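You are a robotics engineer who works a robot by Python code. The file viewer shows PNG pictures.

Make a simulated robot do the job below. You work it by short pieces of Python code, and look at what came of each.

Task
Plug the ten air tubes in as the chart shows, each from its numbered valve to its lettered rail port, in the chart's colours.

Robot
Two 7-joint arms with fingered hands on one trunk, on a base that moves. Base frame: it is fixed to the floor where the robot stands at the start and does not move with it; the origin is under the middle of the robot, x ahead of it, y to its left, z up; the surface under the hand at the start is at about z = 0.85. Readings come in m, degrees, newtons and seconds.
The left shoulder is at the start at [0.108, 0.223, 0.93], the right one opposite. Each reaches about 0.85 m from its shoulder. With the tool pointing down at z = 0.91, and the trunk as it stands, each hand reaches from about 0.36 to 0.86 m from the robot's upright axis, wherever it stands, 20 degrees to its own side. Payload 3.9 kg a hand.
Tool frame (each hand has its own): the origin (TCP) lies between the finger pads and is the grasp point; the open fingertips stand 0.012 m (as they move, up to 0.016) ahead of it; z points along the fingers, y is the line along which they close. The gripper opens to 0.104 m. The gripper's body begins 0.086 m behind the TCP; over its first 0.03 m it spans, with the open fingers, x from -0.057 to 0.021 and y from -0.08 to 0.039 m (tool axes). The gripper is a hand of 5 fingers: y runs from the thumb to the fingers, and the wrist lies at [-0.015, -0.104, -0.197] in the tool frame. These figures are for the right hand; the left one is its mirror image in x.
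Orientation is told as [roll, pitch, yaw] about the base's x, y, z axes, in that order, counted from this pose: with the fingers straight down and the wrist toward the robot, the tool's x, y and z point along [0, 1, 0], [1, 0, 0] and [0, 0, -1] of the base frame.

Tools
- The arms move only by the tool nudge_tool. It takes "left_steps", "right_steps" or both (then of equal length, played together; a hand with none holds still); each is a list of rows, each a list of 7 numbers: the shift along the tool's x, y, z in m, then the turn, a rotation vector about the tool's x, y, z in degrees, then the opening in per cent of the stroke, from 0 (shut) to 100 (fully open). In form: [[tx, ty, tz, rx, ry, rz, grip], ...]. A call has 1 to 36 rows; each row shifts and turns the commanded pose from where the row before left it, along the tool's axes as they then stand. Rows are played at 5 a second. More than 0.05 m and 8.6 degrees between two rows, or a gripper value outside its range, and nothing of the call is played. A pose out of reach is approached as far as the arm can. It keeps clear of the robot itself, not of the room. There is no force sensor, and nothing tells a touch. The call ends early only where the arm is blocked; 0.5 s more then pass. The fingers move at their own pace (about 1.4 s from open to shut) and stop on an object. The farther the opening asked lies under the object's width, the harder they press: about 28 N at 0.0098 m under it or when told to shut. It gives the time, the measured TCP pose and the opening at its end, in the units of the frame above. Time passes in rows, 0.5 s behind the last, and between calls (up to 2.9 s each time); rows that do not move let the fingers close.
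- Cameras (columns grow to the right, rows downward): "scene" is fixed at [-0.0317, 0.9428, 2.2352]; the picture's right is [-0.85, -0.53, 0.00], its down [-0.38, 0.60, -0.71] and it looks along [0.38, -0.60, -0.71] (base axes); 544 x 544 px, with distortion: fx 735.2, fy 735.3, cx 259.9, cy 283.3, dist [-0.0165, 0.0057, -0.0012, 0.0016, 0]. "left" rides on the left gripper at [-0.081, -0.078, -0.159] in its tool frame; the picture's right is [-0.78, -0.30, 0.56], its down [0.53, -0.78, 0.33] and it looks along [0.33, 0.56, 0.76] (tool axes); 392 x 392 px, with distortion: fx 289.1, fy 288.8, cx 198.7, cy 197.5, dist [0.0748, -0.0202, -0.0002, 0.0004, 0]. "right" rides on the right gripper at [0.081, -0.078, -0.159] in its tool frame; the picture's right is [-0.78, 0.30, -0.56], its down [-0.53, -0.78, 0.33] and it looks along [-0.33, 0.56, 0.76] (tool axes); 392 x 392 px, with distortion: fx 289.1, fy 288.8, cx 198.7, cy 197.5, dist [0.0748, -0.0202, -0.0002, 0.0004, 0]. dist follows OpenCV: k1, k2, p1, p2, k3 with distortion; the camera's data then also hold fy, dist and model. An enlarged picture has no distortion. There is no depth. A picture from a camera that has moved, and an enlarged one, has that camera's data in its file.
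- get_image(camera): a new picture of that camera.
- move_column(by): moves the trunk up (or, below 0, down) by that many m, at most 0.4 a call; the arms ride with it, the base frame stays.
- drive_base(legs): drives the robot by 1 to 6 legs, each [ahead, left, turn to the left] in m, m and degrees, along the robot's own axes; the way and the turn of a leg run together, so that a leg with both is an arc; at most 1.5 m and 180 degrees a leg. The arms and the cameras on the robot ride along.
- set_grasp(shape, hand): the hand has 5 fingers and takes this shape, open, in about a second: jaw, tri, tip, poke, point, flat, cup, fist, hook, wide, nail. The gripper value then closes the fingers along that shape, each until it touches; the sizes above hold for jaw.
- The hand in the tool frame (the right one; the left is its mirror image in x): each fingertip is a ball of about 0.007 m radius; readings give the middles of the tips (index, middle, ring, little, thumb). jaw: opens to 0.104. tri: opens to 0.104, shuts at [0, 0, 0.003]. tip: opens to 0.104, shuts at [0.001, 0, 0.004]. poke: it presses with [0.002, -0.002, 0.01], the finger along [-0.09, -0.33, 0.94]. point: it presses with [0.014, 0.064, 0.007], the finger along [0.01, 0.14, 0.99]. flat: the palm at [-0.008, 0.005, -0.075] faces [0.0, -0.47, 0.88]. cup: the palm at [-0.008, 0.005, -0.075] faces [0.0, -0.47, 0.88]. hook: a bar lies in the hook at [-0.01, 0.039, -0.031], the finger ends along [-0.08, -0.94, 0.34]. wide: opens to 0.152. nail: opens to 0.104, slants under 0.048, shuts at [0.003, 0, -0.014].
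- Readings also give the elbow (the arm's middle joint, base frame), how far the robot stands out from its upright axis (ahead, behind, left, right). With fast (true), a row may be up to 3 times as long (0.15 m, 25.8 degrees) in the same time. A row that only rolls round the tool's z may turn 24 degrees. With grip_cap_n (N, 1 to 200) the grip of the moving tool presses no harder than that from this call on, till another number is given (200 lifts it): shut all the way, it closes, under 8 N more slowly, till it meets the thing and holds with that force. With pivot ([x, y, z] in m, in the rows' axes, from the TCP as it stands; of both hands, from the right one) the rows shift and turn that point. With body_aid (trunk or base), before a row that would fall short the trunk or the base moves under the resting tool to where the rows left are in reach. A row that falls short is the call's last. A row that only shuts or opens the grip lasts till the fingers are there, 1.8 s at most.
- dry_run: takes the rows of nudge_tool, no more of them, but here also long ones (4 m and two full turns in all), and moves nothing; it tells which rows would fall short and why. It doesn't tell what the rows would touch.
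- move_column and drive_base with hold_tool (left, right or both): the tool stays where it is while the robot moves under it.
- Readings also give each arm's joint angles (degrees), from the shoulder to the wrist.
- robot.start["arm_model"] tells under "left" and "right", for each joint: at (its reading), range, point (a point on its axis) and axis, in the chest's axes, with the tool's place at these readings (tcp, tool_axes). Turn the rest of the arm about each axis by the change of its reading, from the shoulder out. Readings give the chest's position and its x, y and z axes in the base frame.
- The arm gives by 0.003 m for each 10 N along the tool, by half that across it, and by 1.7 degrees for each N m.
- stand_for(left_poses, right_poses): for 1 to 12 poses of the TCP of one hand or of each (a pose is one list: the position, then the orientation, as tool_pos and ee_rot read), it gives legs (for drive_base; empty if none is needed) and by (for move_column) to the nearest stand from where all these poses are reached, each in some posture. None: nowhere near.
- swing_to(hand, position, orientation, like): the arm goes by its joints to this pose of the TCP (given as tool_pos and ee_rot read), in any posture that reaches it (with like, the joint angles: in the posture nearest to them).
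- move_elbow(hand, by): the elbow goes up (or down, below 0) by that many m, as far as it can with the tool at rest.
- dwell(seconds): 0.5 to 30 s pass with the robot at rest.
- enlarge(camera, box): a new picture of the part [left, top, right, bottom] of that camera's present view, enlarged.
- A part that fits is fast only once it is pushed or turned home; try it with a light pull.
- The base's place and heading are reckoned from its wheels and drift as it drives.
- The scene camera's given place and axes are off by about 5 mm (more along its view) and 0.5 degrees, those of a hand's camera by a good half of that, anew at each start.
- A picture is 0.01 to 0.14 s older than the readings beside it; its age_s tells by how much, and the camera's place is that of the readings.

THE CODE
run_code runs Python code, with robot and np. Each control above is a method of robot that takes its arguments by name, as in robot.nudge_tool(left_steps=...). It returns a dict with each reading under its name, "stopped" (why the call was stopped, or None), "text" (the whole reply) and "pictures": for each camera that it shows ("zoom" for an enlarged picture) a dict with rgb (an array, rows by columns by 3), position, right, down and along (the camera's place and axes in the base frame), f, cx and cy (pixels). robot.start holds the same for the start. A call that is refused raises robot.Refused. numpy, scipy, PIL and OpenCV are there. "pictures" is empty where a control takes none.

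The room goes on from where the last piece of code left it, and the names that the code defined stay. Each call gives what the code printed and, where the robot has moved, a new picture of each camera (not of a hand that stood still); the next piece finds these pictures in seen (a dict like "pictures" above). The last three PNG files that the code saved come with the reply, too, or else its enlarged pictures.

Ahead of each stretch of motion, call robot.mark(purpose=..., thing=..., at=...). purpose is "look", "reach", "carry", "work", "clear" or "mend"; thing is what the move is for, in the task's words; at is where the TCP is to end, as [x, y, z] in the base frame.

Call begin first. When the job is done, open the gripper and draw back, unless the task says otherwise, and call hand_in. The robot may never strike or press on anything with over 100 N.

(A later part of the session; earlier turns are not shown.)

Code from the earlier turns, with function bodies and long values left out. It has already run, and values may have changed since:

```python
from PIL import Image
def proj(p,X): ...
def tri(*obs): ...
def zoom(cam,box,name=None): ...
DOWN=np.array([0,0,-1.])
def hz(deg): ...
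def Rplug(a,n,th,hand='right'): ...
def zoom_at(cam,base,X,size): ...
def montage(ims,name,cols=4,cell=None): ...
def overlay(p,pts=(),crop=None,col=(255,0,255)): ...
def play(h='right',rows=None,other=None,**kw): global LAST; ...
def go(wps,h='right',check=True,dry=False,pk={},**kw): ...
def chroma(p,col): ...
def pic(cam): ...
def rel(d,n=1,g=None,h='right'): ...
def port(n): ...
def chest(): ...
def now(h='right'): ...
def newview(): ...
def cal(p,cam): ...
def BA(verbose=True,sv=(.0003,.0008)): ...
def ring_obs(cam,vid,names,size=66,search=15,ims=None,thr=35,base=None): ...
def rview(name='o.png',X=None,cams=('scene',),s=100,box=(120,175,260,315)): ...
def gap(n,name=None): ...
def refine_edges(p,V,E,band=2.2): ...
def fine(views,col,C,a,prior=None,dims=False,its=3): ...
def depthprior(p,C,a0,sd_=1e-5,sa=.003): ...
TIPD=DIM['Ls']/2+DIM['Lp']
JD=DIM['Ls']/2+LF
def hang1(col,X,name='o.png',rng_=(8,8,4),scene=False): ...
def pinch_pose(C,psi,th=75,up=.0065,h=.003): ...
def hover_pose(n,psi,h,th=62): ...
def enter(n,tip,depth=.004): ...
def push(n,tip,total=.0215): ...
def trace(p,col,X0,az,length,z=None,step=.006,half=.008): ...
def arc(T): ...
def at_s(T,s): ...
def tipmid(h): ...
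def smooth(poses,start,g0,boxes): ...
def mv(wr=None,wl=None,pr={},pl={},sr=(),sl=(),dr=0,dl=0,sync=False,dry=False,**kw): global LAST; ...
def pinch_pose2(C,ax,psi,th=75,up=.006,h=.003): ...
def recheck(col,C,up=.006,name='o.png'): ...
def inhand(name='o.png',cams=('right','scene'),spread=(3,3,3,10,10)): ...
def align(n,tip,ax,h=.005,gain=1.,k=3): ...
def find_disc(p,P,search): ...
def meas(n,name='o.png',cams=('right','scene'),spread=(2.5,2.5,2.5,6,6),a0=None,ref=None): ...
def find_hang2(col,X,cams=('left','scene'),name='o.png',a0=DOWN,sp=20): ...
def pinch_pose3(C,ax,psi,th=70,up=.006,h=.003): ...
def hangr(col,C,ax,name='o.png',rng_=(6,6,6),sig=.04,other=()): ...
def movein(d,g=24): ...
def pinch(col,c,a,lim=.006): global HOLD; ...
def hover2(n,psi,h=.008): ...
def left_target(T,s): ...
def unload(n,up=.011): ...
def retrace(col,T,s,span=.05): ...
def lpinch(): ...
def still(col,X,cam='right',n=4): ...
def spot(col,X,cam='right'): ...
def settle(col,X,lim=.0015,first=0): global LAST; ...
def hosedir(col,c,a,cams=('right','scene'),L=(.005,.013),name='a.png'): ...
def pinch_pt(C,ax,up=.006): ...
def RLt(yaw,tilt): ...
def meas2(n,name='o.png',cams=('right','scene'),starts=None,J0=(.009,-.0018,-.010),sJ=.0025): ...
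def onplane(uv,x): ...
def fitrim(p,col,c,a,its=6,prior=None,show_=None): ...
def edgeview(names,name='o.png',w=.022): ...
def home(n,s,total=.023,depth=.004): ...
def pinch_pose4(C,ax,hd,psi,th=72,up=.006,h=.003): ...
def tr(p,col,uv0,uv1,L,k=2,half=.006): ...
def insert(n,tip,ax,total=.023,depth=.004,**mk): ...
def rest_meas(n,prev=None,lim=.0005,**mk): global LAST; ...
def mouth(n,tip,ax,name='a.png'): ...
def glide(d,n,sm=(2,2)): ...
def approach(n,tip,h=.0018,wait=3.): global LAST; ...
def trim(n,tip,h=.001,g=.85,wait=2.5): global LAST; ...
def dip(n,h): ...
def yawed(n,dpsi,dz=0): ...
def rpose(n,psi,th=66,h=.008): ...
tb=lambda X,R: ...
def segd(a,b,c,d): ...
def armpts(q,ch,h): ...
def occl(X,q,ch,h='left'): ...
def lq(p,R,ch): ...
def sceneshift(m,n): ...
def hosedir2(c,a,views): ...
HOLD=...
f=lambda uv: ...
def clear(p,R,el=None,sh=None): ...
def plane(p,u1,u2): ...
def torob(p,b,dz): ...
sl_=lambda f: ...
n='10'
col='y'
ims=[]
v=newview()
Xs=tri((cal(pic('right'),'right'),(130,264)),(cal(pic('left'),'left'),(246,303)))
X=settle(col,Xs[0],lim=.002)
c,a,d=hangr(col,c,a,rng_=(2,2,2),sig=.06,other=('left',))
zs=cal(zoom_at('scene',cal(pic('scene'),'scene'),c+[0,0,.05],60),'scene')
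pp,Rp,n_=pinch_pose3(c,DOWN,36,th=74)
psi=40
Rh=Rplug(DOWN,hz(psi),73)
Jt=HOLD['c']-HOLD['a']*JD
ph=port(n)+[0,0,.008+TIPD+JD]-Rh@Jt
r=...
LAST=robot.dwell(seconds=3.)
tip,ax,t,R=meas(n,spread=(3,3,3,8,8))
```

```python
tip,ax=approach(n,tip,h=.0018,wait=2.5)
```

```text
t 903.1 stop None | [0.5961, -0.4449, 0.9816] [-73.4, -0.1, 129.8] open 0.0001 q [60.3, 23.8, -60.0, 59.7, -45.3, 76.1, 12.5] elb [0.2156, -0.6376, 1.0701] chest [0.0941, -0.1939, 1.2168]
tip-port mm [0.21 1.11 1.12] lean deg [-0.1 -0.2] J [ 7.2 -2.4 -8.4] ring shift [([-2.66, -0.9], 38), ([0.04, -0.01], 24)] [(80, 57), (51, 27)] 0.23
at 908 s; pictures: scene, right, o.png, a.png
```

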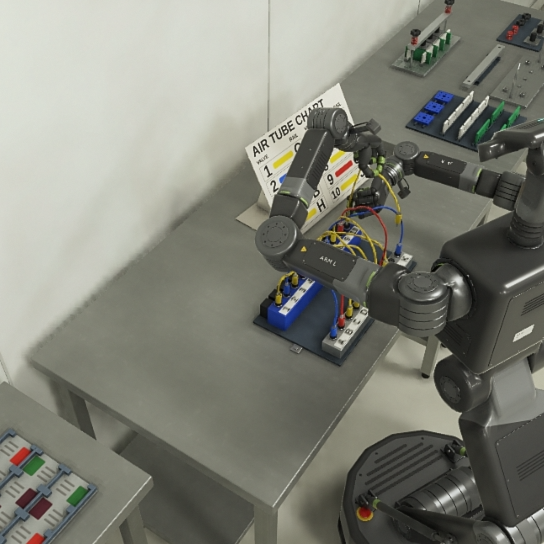

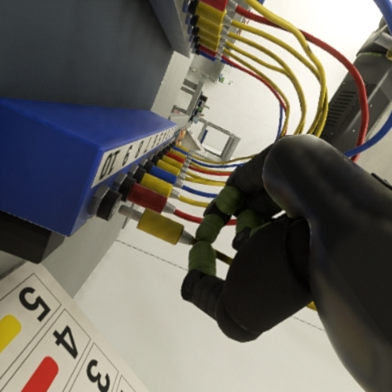

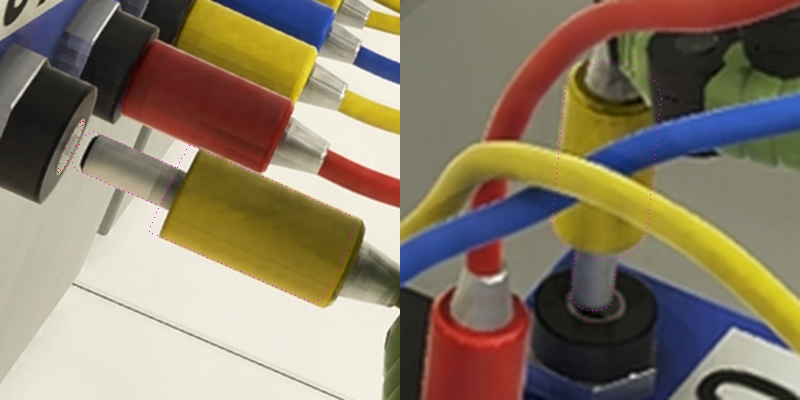

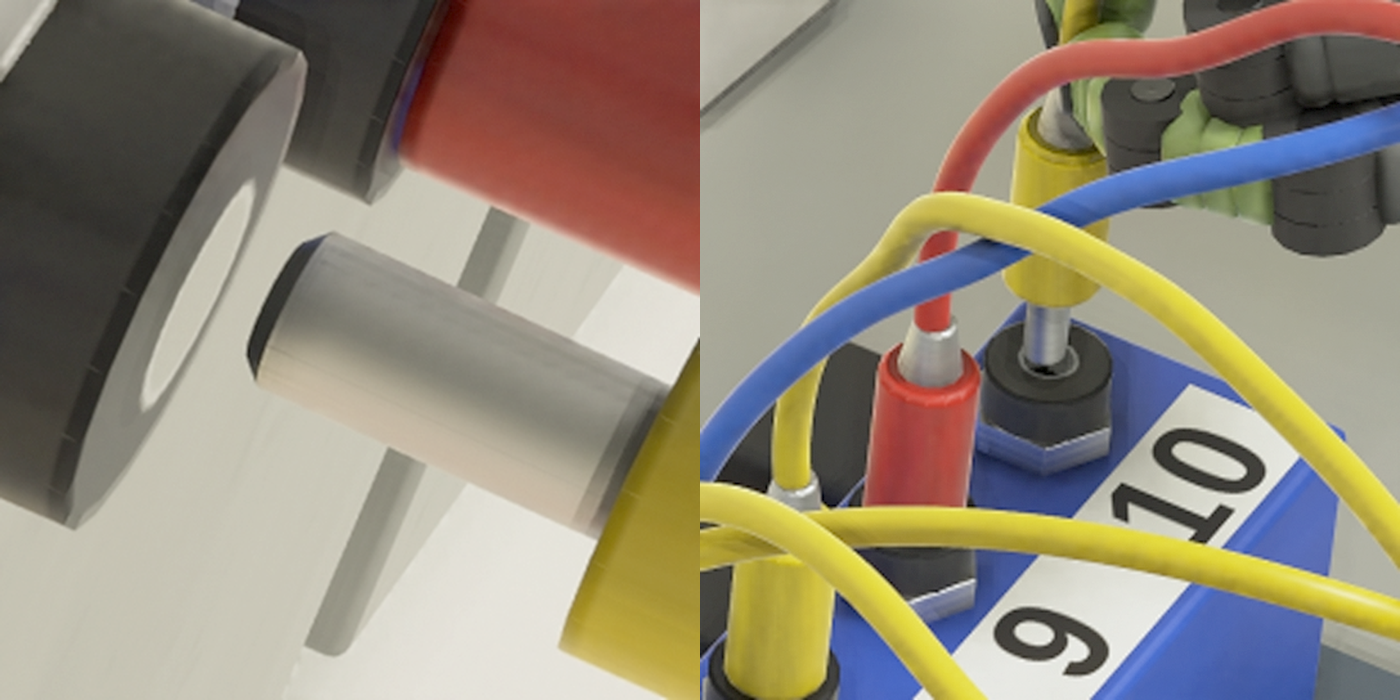

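```python
t,R=now();HOLD['c']=HOLD['c']+R.T@np.array([0,.0013,.0016])
tip,ax,t,R=meas(n,spread=(1,1,.6,3,3))
```

```text
tip-port mm [-0.15  1.96  2.49] lean deg [-0.6  0.7] J [ 5.9 -2.4 -8.7] ring shift [([-2.67, -0.85], 37), ([0.1, 0.07], 25)] [(96, 64), (51, 28)] 0.17
at 908 s; pictures: o.png
```

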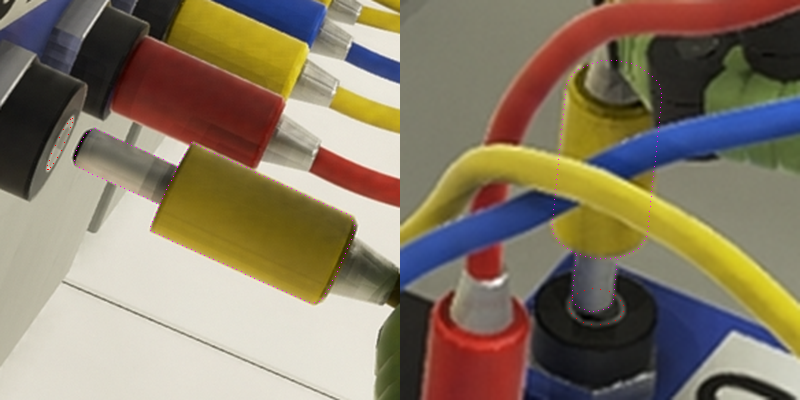

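```python
HOLD['c']=np.array([.0087,-.0028,-.0083])+HOLD['a']*JD
tip,ax=trim(n,tip,h=.0014,g=.8,wait=2.)
```

```text
t 908.7 stop None | [0.5954, -0.4453, 0.9807] [-73.4, -0.1, 129.8] open 0.0001 q [60.4, 23.6, -60.0, 58.9, -45.3, 76.5, 12.2] elb [0.2157, -0.6303, 1.0696] chest [0.094, -0.1939, 1.2168]
tip-port mm [ 1.1  -0.04  1.54] lean deg [-0.3  0.8] J [ 7.6 -3.1 -7.1] ring shift [([-0.18, -0.97], 33), ([0.1, 0.07], 22)] [(105, 63), (49, 29)] 0.2
at 911 s; pictures: scene, o.png, a.png
```

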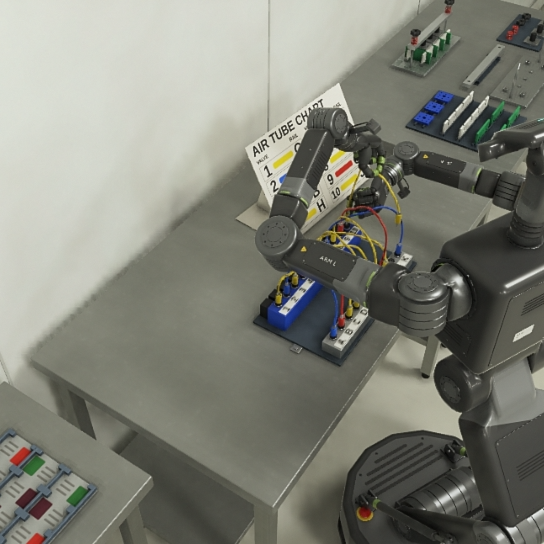

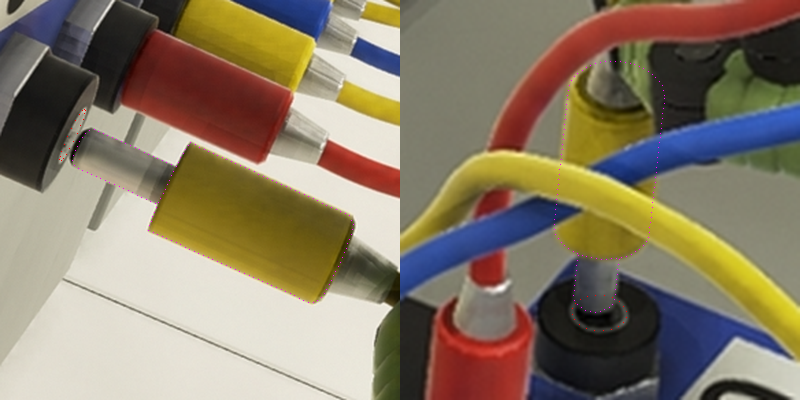

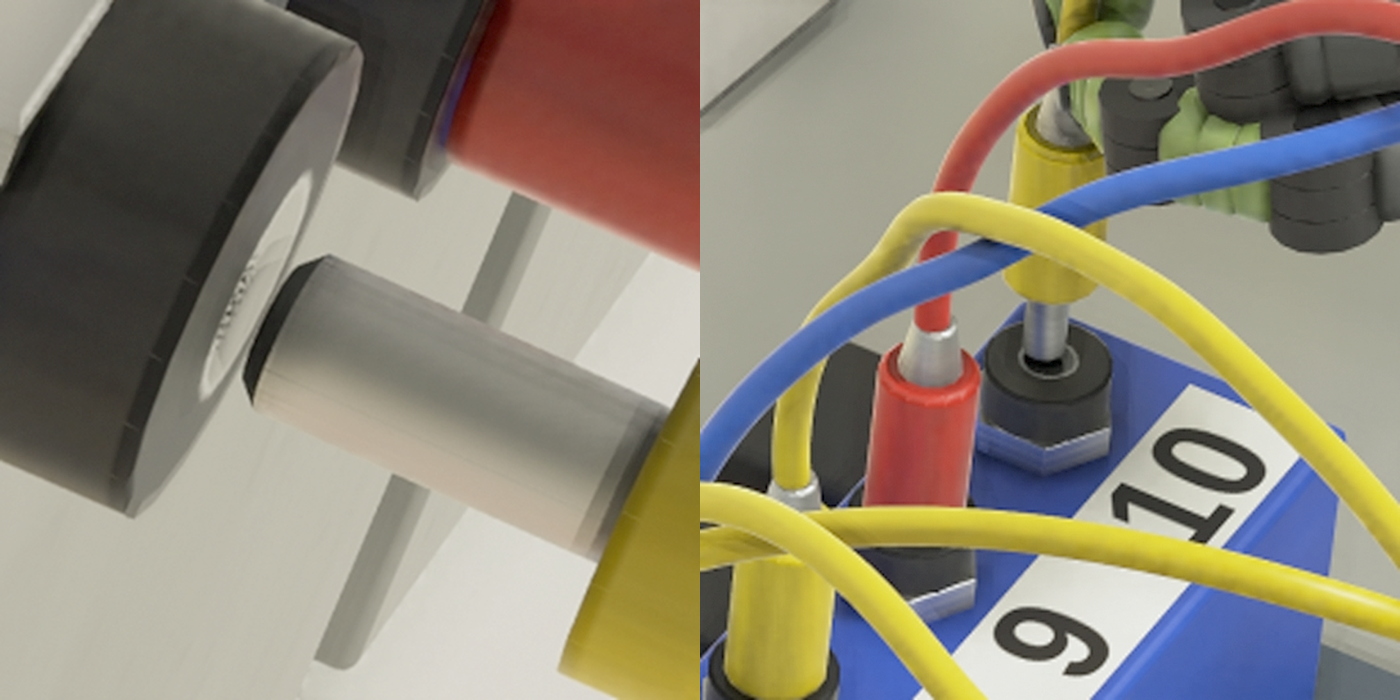

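```python
tip,ax=trim(n,tip,h=.0012,g=.8,wait=2.)
```

```text
t 911.9 stop None | [0.5952, -0.4458, 0.9796] [-73.4, 0.0, 129.8] open 0.0001 q [60.2, 23.9, -60.0, 59.4, -45.3, 76.3, 12.2] elb [0.2198, -0.6325, 1.0693] chest [0.094, -0.1939, 1.2168]
tip-port mm [-1.   -0.72  0.33] lean deg [-0.9 -0.9] J [ 8.6 -2.9 -8.4] ring shift [(None, 13), ([0.1, 0.07], 21)] [(94, 64), (57, 28)] 0.38
at 914 s; pictures: scene, o.png, a.png
```

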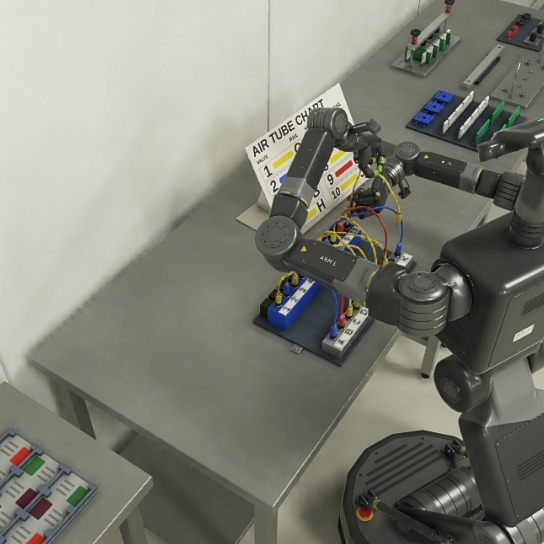

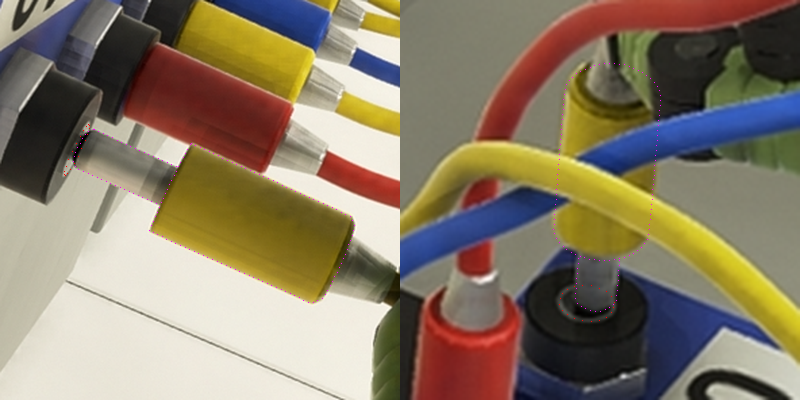

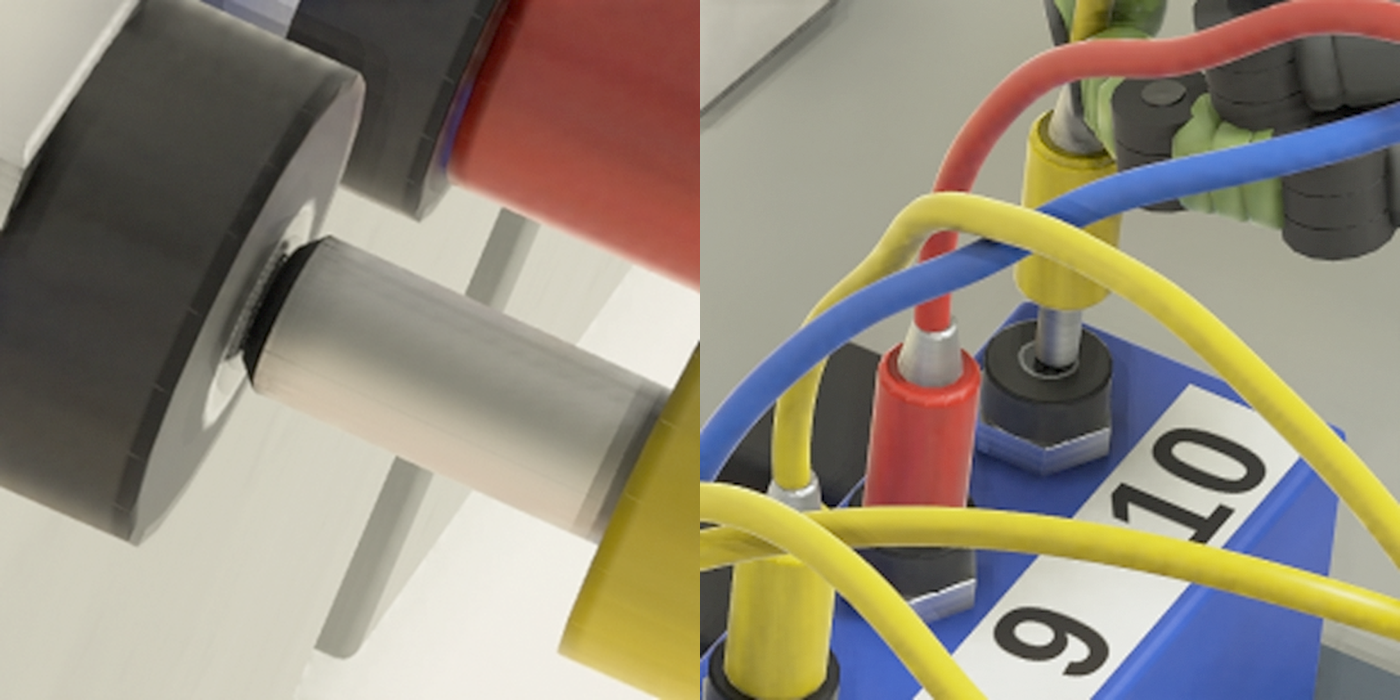

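```python
ims=[]
for i in range(3):
    if i:LAST=robot.dwell(seconds=.55)
    z=zoom('right',[95,185,145,235]);ims.append(z['rgb'])
    m=chroma(zoom('right',[130,195,200,265]),'y')>.12;yy,xx=np.nonzero(m[120:,:]);print(LAST['t'],xx.mean().round(1),yy.mean().round(1))
montage(ims,'o.png',3)
```

```text
914.2 204.5 81.8
914.8 204.3 81.6
915.4 204.3 81.8
at 915 s; pictures: scene, o.png
```

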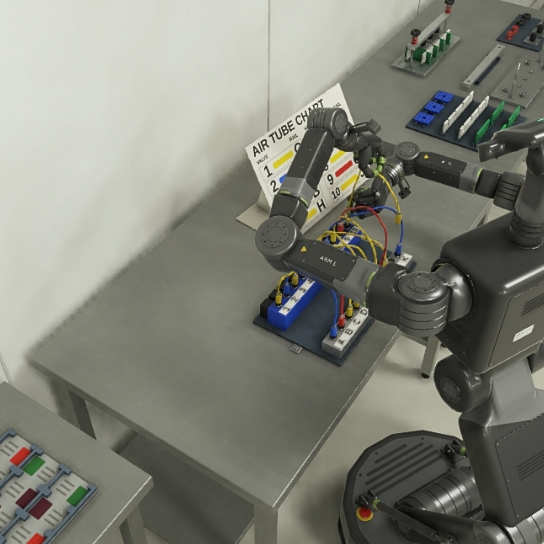

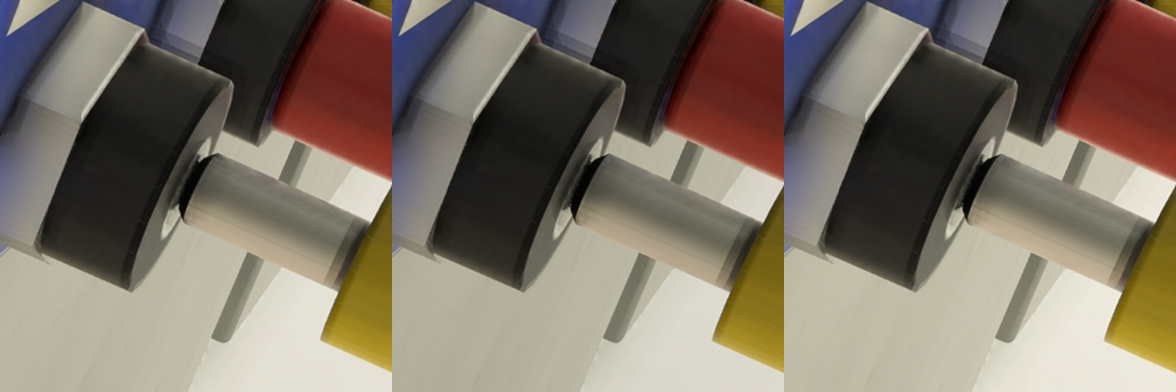

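```python
play('right',glide([.00055,.0006,.0001],2));LAST=robot.dwell(seconds=1.);mouth(n,None,None,'b.png')
```

```text
t 915.9 stop None | [0.5951, -0.4458, 0.9796] [-73.4, 0.0, 129.8] open 0.0001 q [60.2, 23.9, -60.0, 59.4, -45.3, 76.4, 12.2] elb [0.2198, -0.6325, 1.0693] chest [0.094, -0.1939, 1.2168]
at 917 s; pictures: scene, b.png
```

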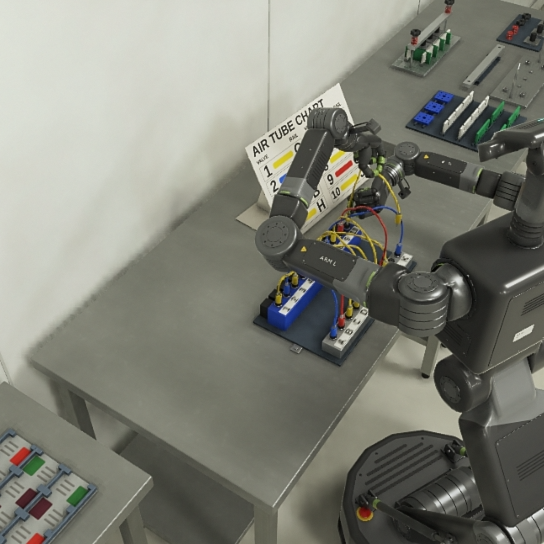

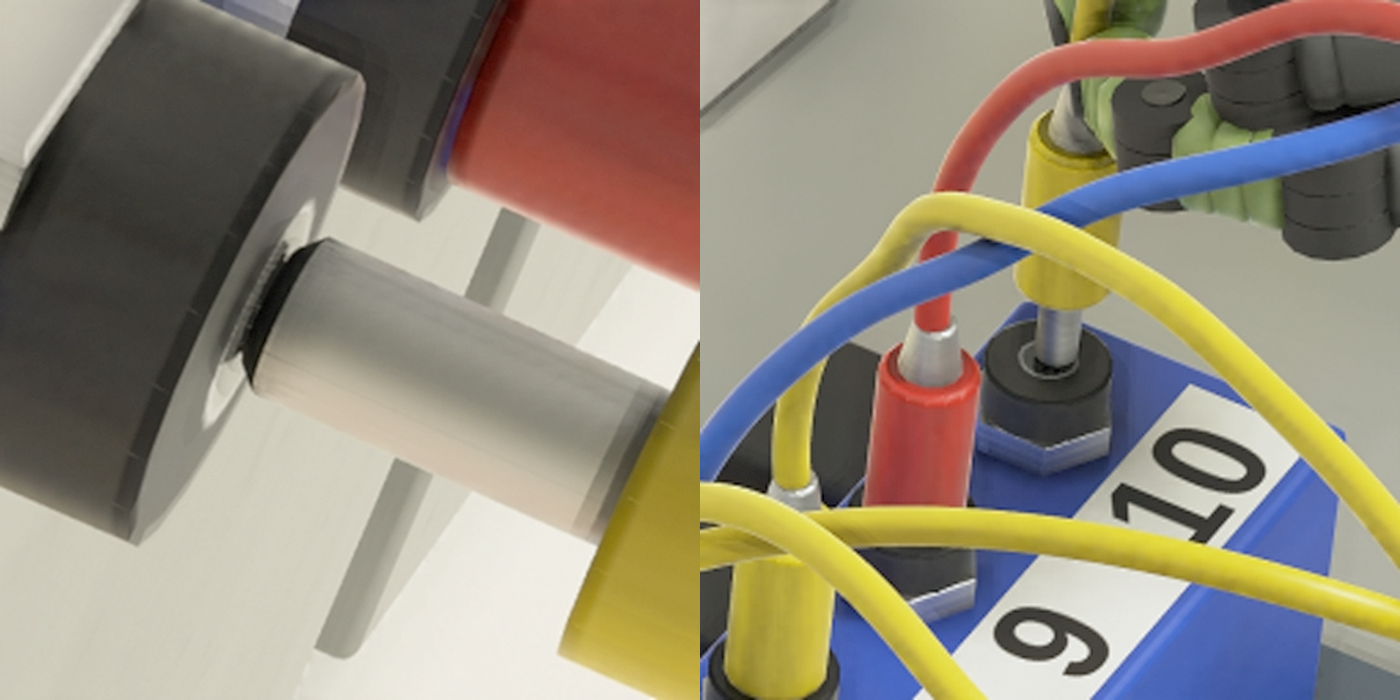

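```python
play('right',rel([.0004,.0004,.0001],1)+rel([0,0,-.0045],1));mouth(n,None,None,'b.png')
```

```text
t 917.7 stop None | [0.5962, -0.4441, 0.9766] [-73.5, -0.2, 129.8] open 0.0001 q [60.1, 23.5, -60.0, 58.7, -45.3, 76.4, 11.7] elb [0.2168, -0.6317, 1.0703] chest [0.0922, -0.194, 1.2178]
at 918 s; pictures: scene, b.png
```

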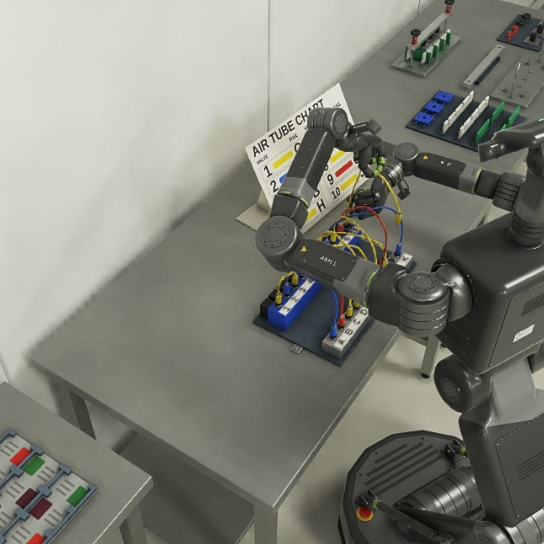

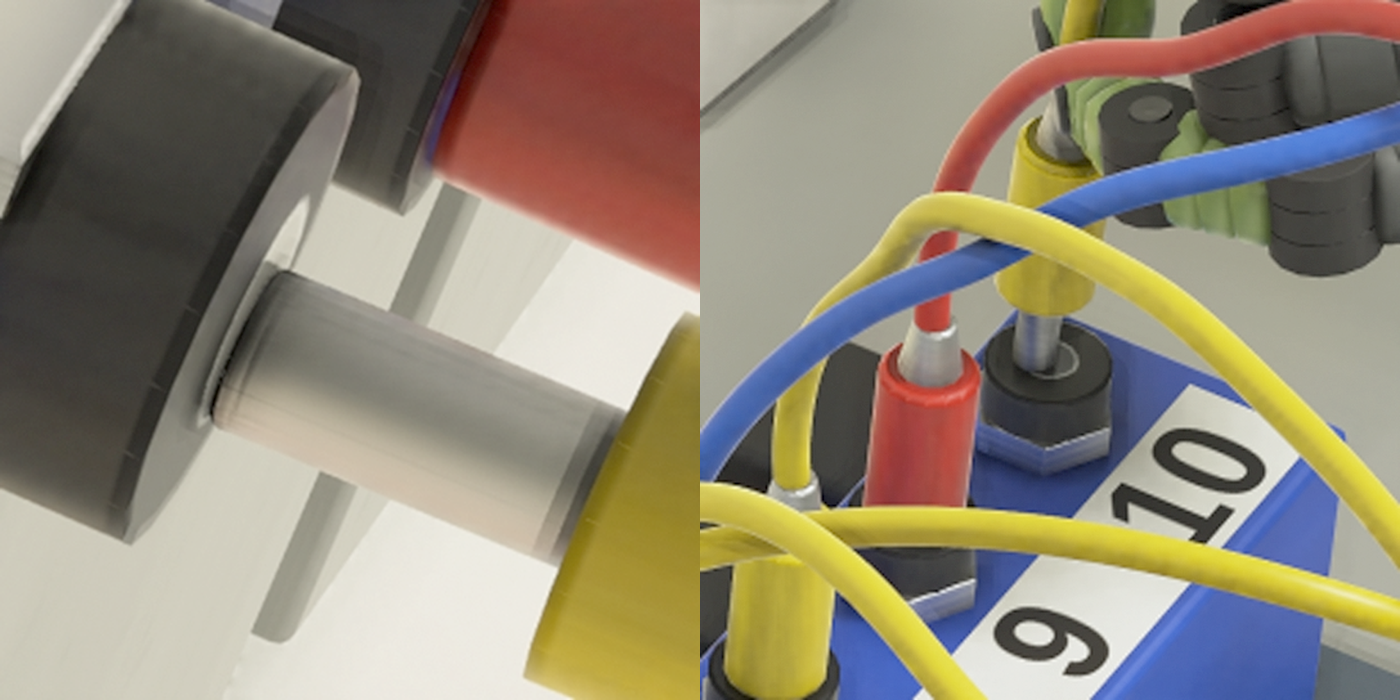

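```python
robot.mark(purpose='mend',thing='yellow tube plug into valve 10',at=[float(x) for x in now()[0]-[0,0,.012]])
play('right',glide([-.0002,-.0001,.005],3));LAST=robot.dwell(seconds=2.)
HOLD['c']=np.array([.0085,-.0028,-.0083])+HOLD['a']*JD
tip,ax,t,R=meas(n,spread=(2,2,2,3,3));mouth(n,tip,ax)
```

```text
t 919.0 stop None | [0.5966, -0.4435, 0.9801] [-73.3, -0.2, 129.8] open 0.0001 q [60.3, 23.6, -60.0, 59.0, -45.4, 76.3, 12.3] elb [0.2156, -0.6326, 1.0688] chest [0.0941, -0.1938, 1.2177]
tip-port mm [0.74 0.63 1.35] lean deg [-0.2  0.6] J [ 7.5 -2.4 -8. ] ring shift [([-0.92, -0.24], 29), ([0.1, 0.07], 22)] [(106, 57), (51, 28)] 0.23
at 921 s; pictures: scene, o.png, a.png
```

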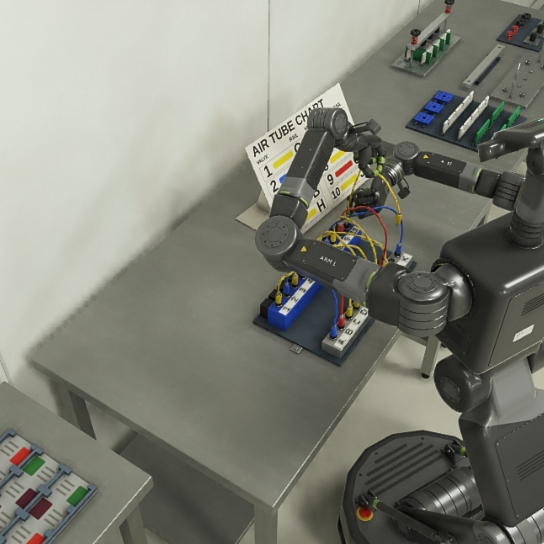

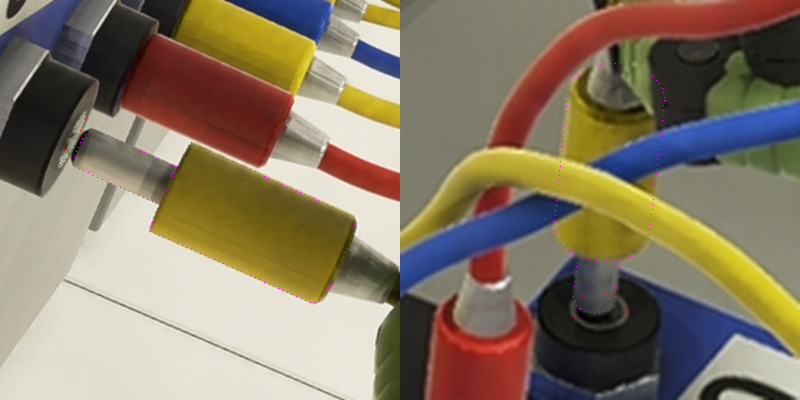

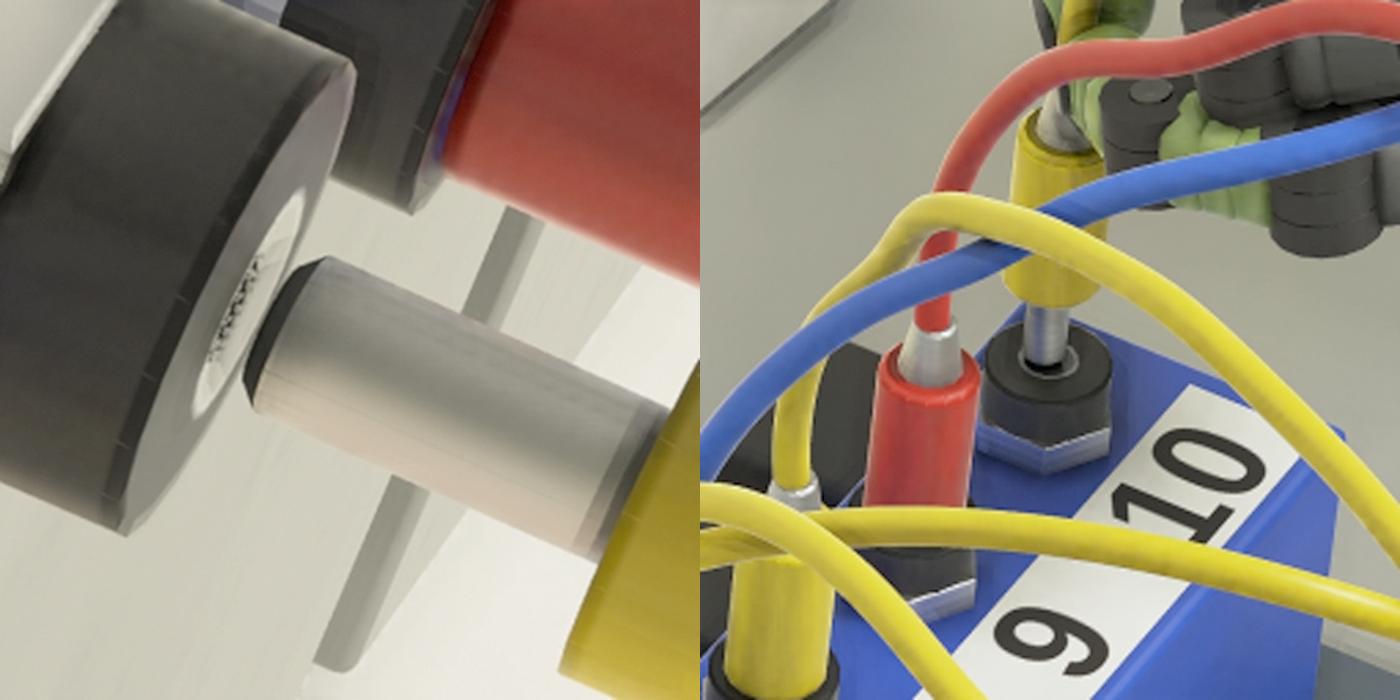

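```python
play('right',rel([-.0004,-.00025,-.0005],1)+rel([0,0,-.0043],1));mouth(n,None,None,'b.png')
```

```text
t 922.1 stop None | [0.5972, -0.4448, 0.9757] [-73.4, -0.2, 129.8] open 0.0001 q [60.1, 23.4, -60.0, 58.5, -45.4, 76.5, 11.7] elb [0.2179, -0.6348, 1.0666] chest [0.0942, -0.1935, 1.2178]
at 923 s; pictures: scene, right, b.png
```

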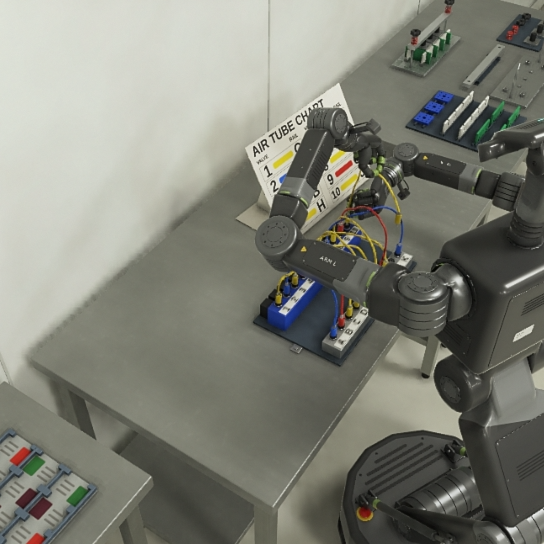

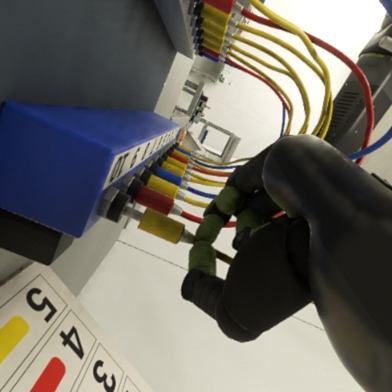

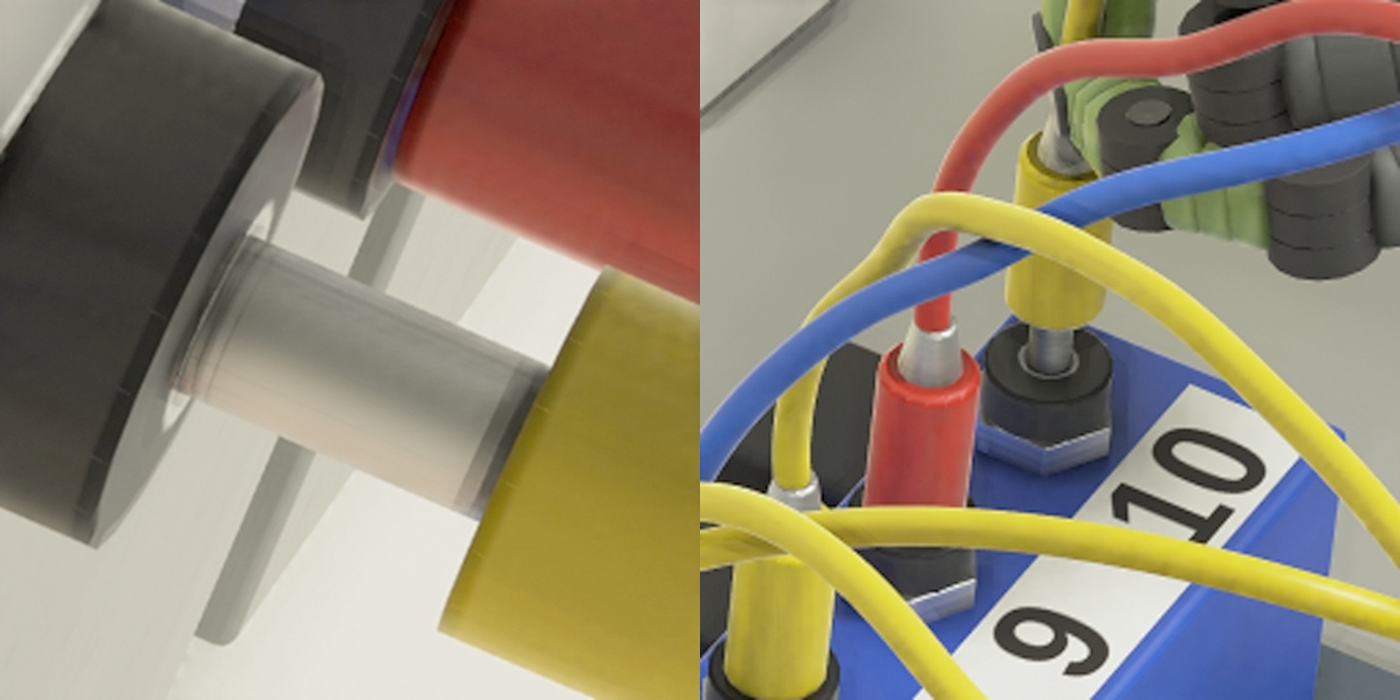

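```python
robot.mark(purpose='work',thing='yellow tube plug into valve 10',at=[float(x) for x in now()[0]-[0,0,.012]])
home(n,[-.0006,0],total=.0232,depth=.003);Image.open('a.png').save('b.png');unload(n,.010)
zl=cal(zoom('left',[222,210,392,380]),'left');Image.fromarray(zl['rgb']).resize((800,800),Image.LANCZOS).save('o.png')
```

```text
t 924.6 stop None | [0.5964, -0.4446, 0.9612] [-73.5, -0.2, 129.8] open 0.0001 q [59.1, 22.4, -60.1, 56.0, -45.4, 77.1, 9.2] elb [0.2219, -0.6283, 1.0631] chest [0.0915, -0.1932, 1.2166]
t 926.8 stop None | [0.5949, -0.4436, 0.9644] [-73.2, -0.1, 129.8] open 0.0001 q [59.2, 23.1, -60.2, 57.8, -45.6, 76.5, 10.4] elb [0.2179, -0.6308, 1.0645] chest [0.0952, -0.1947, 1.2172]
at 928 s; pictures: scene, right, b.png, a.png, o.png
```

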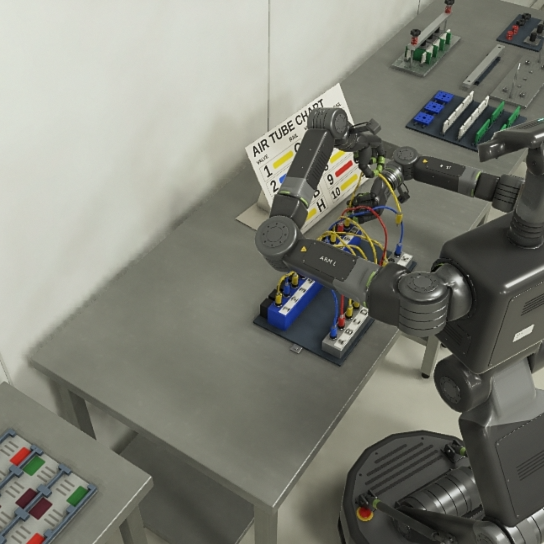

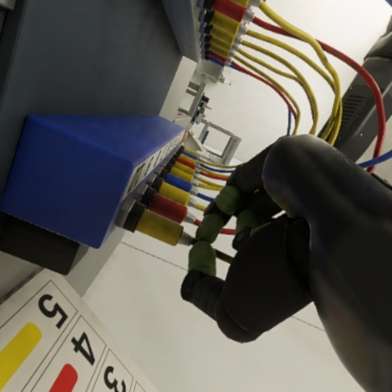

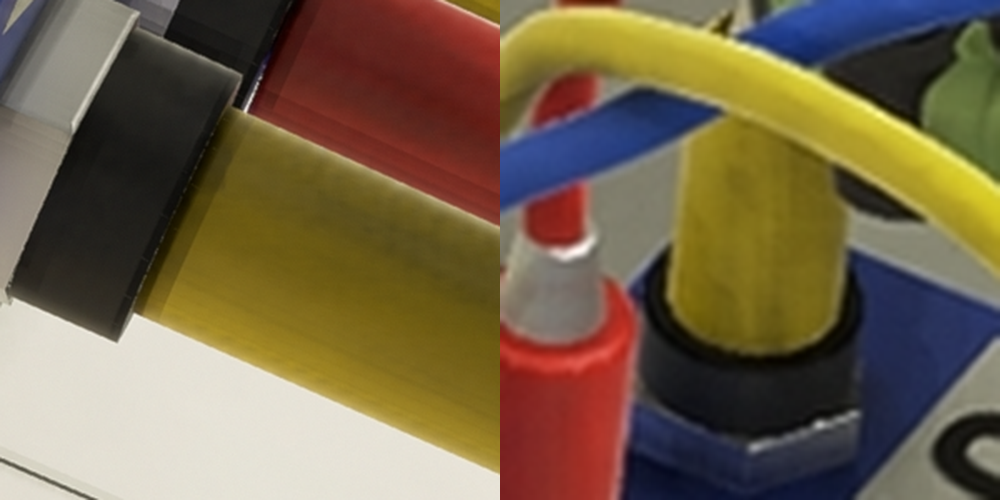

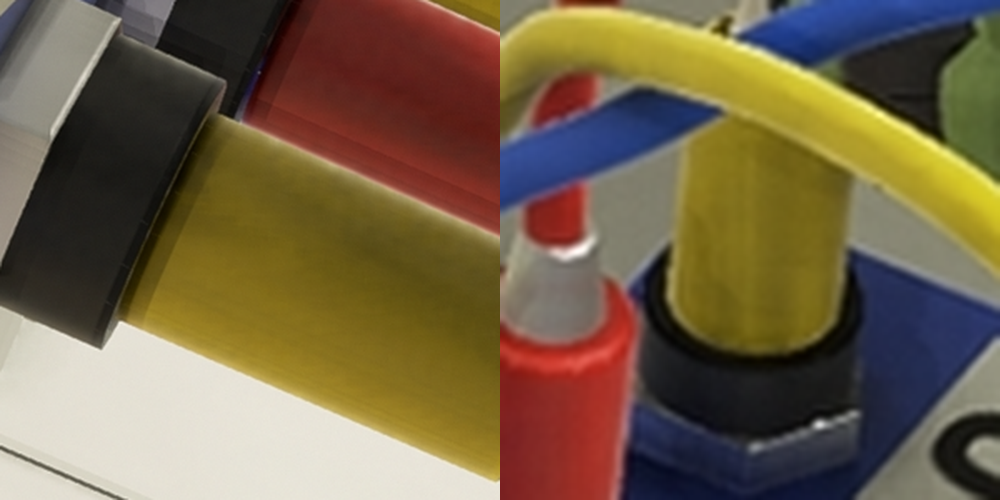

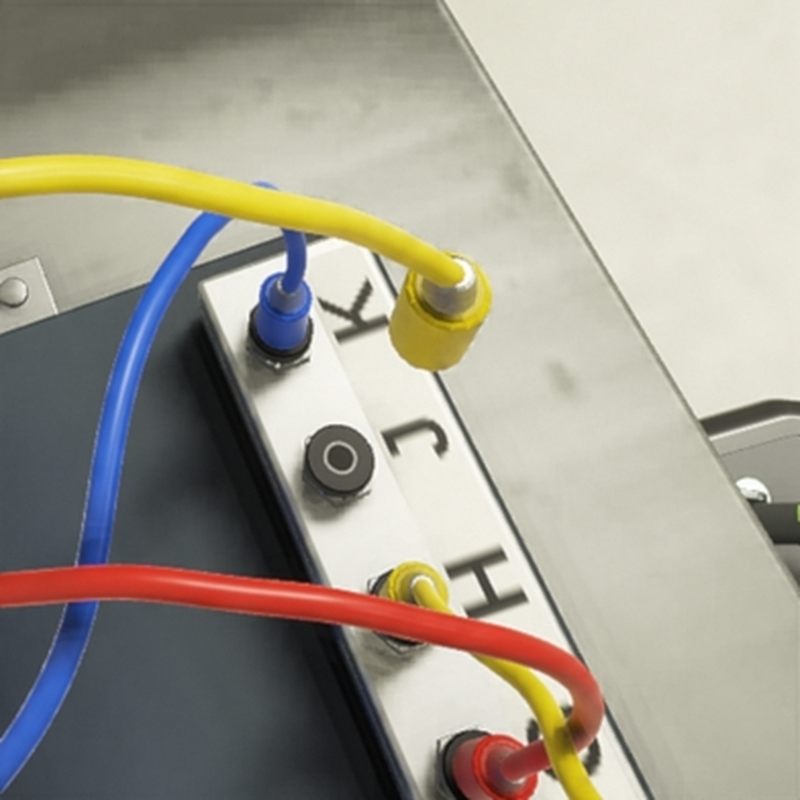

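```python
z=zoom('right',[120,160,180,220]);Image.fromarray((255*(z['rgb']/255.)**.6).astype(np.uint8)).resize((900,900),Image.LANCZOS).save('b.png');print(cal(pic('right'),'right')['position'])
ims=[];v=newview();print(ring_obs('left',v,['J'],ims=ims,search=45));BA()
X0=tri((cal(pic('scene'),'scene'),(398,218)),(zl,np.array([440,315])*392/800));print(X0)
c,a=find_hang2('y',X0[0],cams=('left','scene'),a0=DOWN,sp=8,name='a.png')
```

```text
[ 0.5141 -0.615   0.9327]
{'J': [0.7, -2.1]}
he [-1.16  3.19  2.15 -0.08 -0.32  0.01] +- [0.38 0.36 0.39 0.05 0.05 0.04]
hl [-1.04  1.28  8.82  0.02  0.08 -0.27] +- [0.55 0.48 0.49 0.08 0.09 0.07]
sc [-1.54  0.57  5.36 -0.51 -0.62 -0.48]
blk [ 0.5973 -0.1072 -0.9325  0.038   0.1549  0.      0.9248  0.9029] zp 0.8565 ep [-0.0002  0.0029  0.0078] [0.0011 0.0008 0.0044]
rms 0.36 max 1.5 tips [-0.1  0.1  0.6  0.5 -0.4  0.1 -0.1  0.4 -0.  -0.5  1.5  0.9] {('left', 9): [-0.17, 0.21, -0.03, -0.04, -0.03, 0.03], ('left', 10): [-0.05, 0.01, 0.01, -0.0, -0.01, 0.0], ('right', 9): [-0.54, -0.59, -0.3, 0.05, -0.06, 0.02]}
(array([ 0.4338, -0.4021,  1.0554]), [0.0008, 0.0008])
plug [ 0.433  -0.4034  1.0549] [ 0.024   0.0092 -0.9997] [(102, 0), (91, 28)] 0.79
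at 928 s; pictures: b.png, a.png
```

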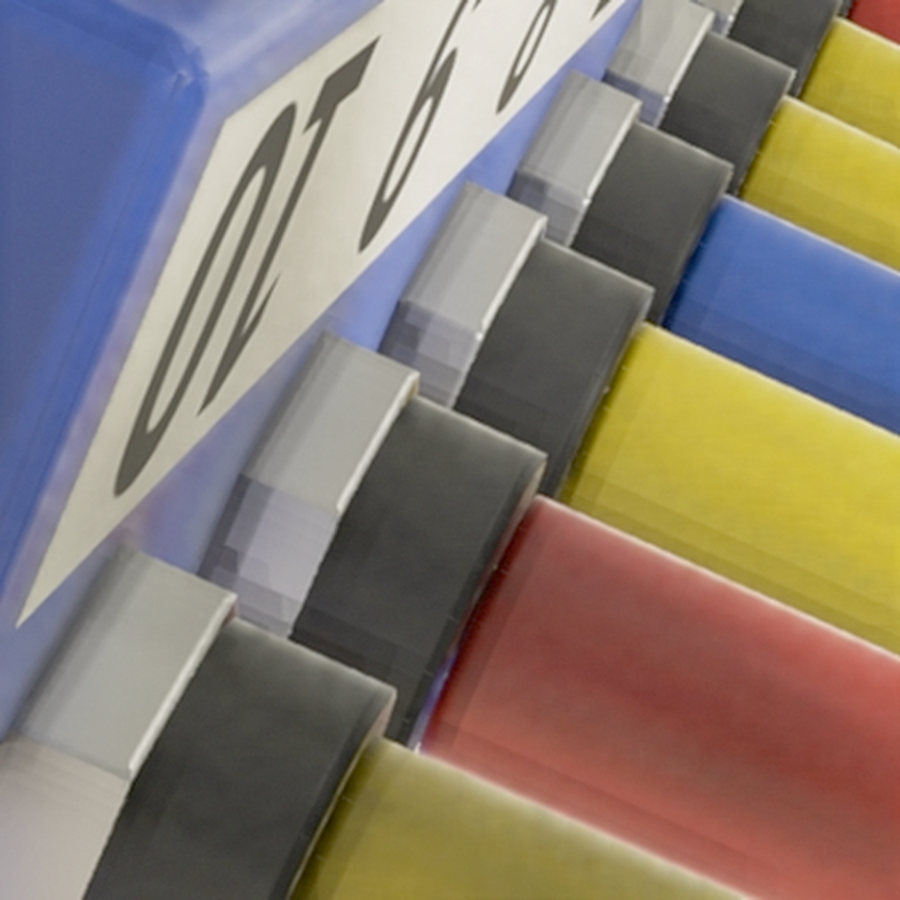

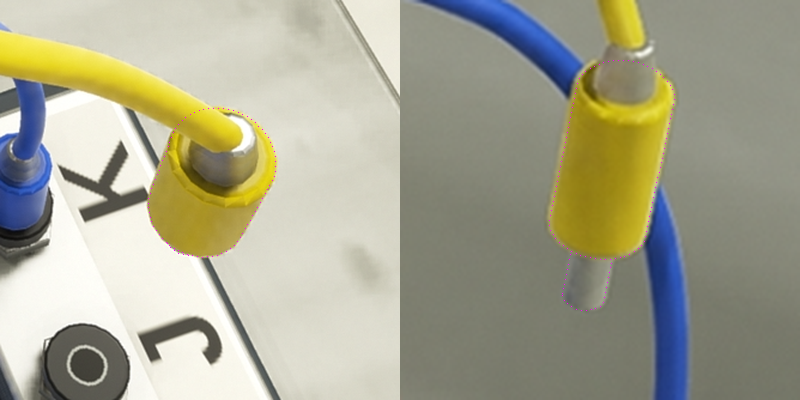

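```python
play('right',rel([0,0,.0035],2)+rel([0,0,0],1));gap(n,'a.png');rview('b.png')
```

```text
t 928.6 stop None | [0.5952, -0.4438, 0.9665] [-73.3, -0.2, 129.8] open 0.0001 q [59.1, 23.3, -60.1, 58.2, -45.6, 76.4, 10.6] elb [0.2179, -0.6308, 1.0645] chest [0.0946, -0.1939, 1.2168]
at 929 s; pictures: scene, a.png, b.png
```

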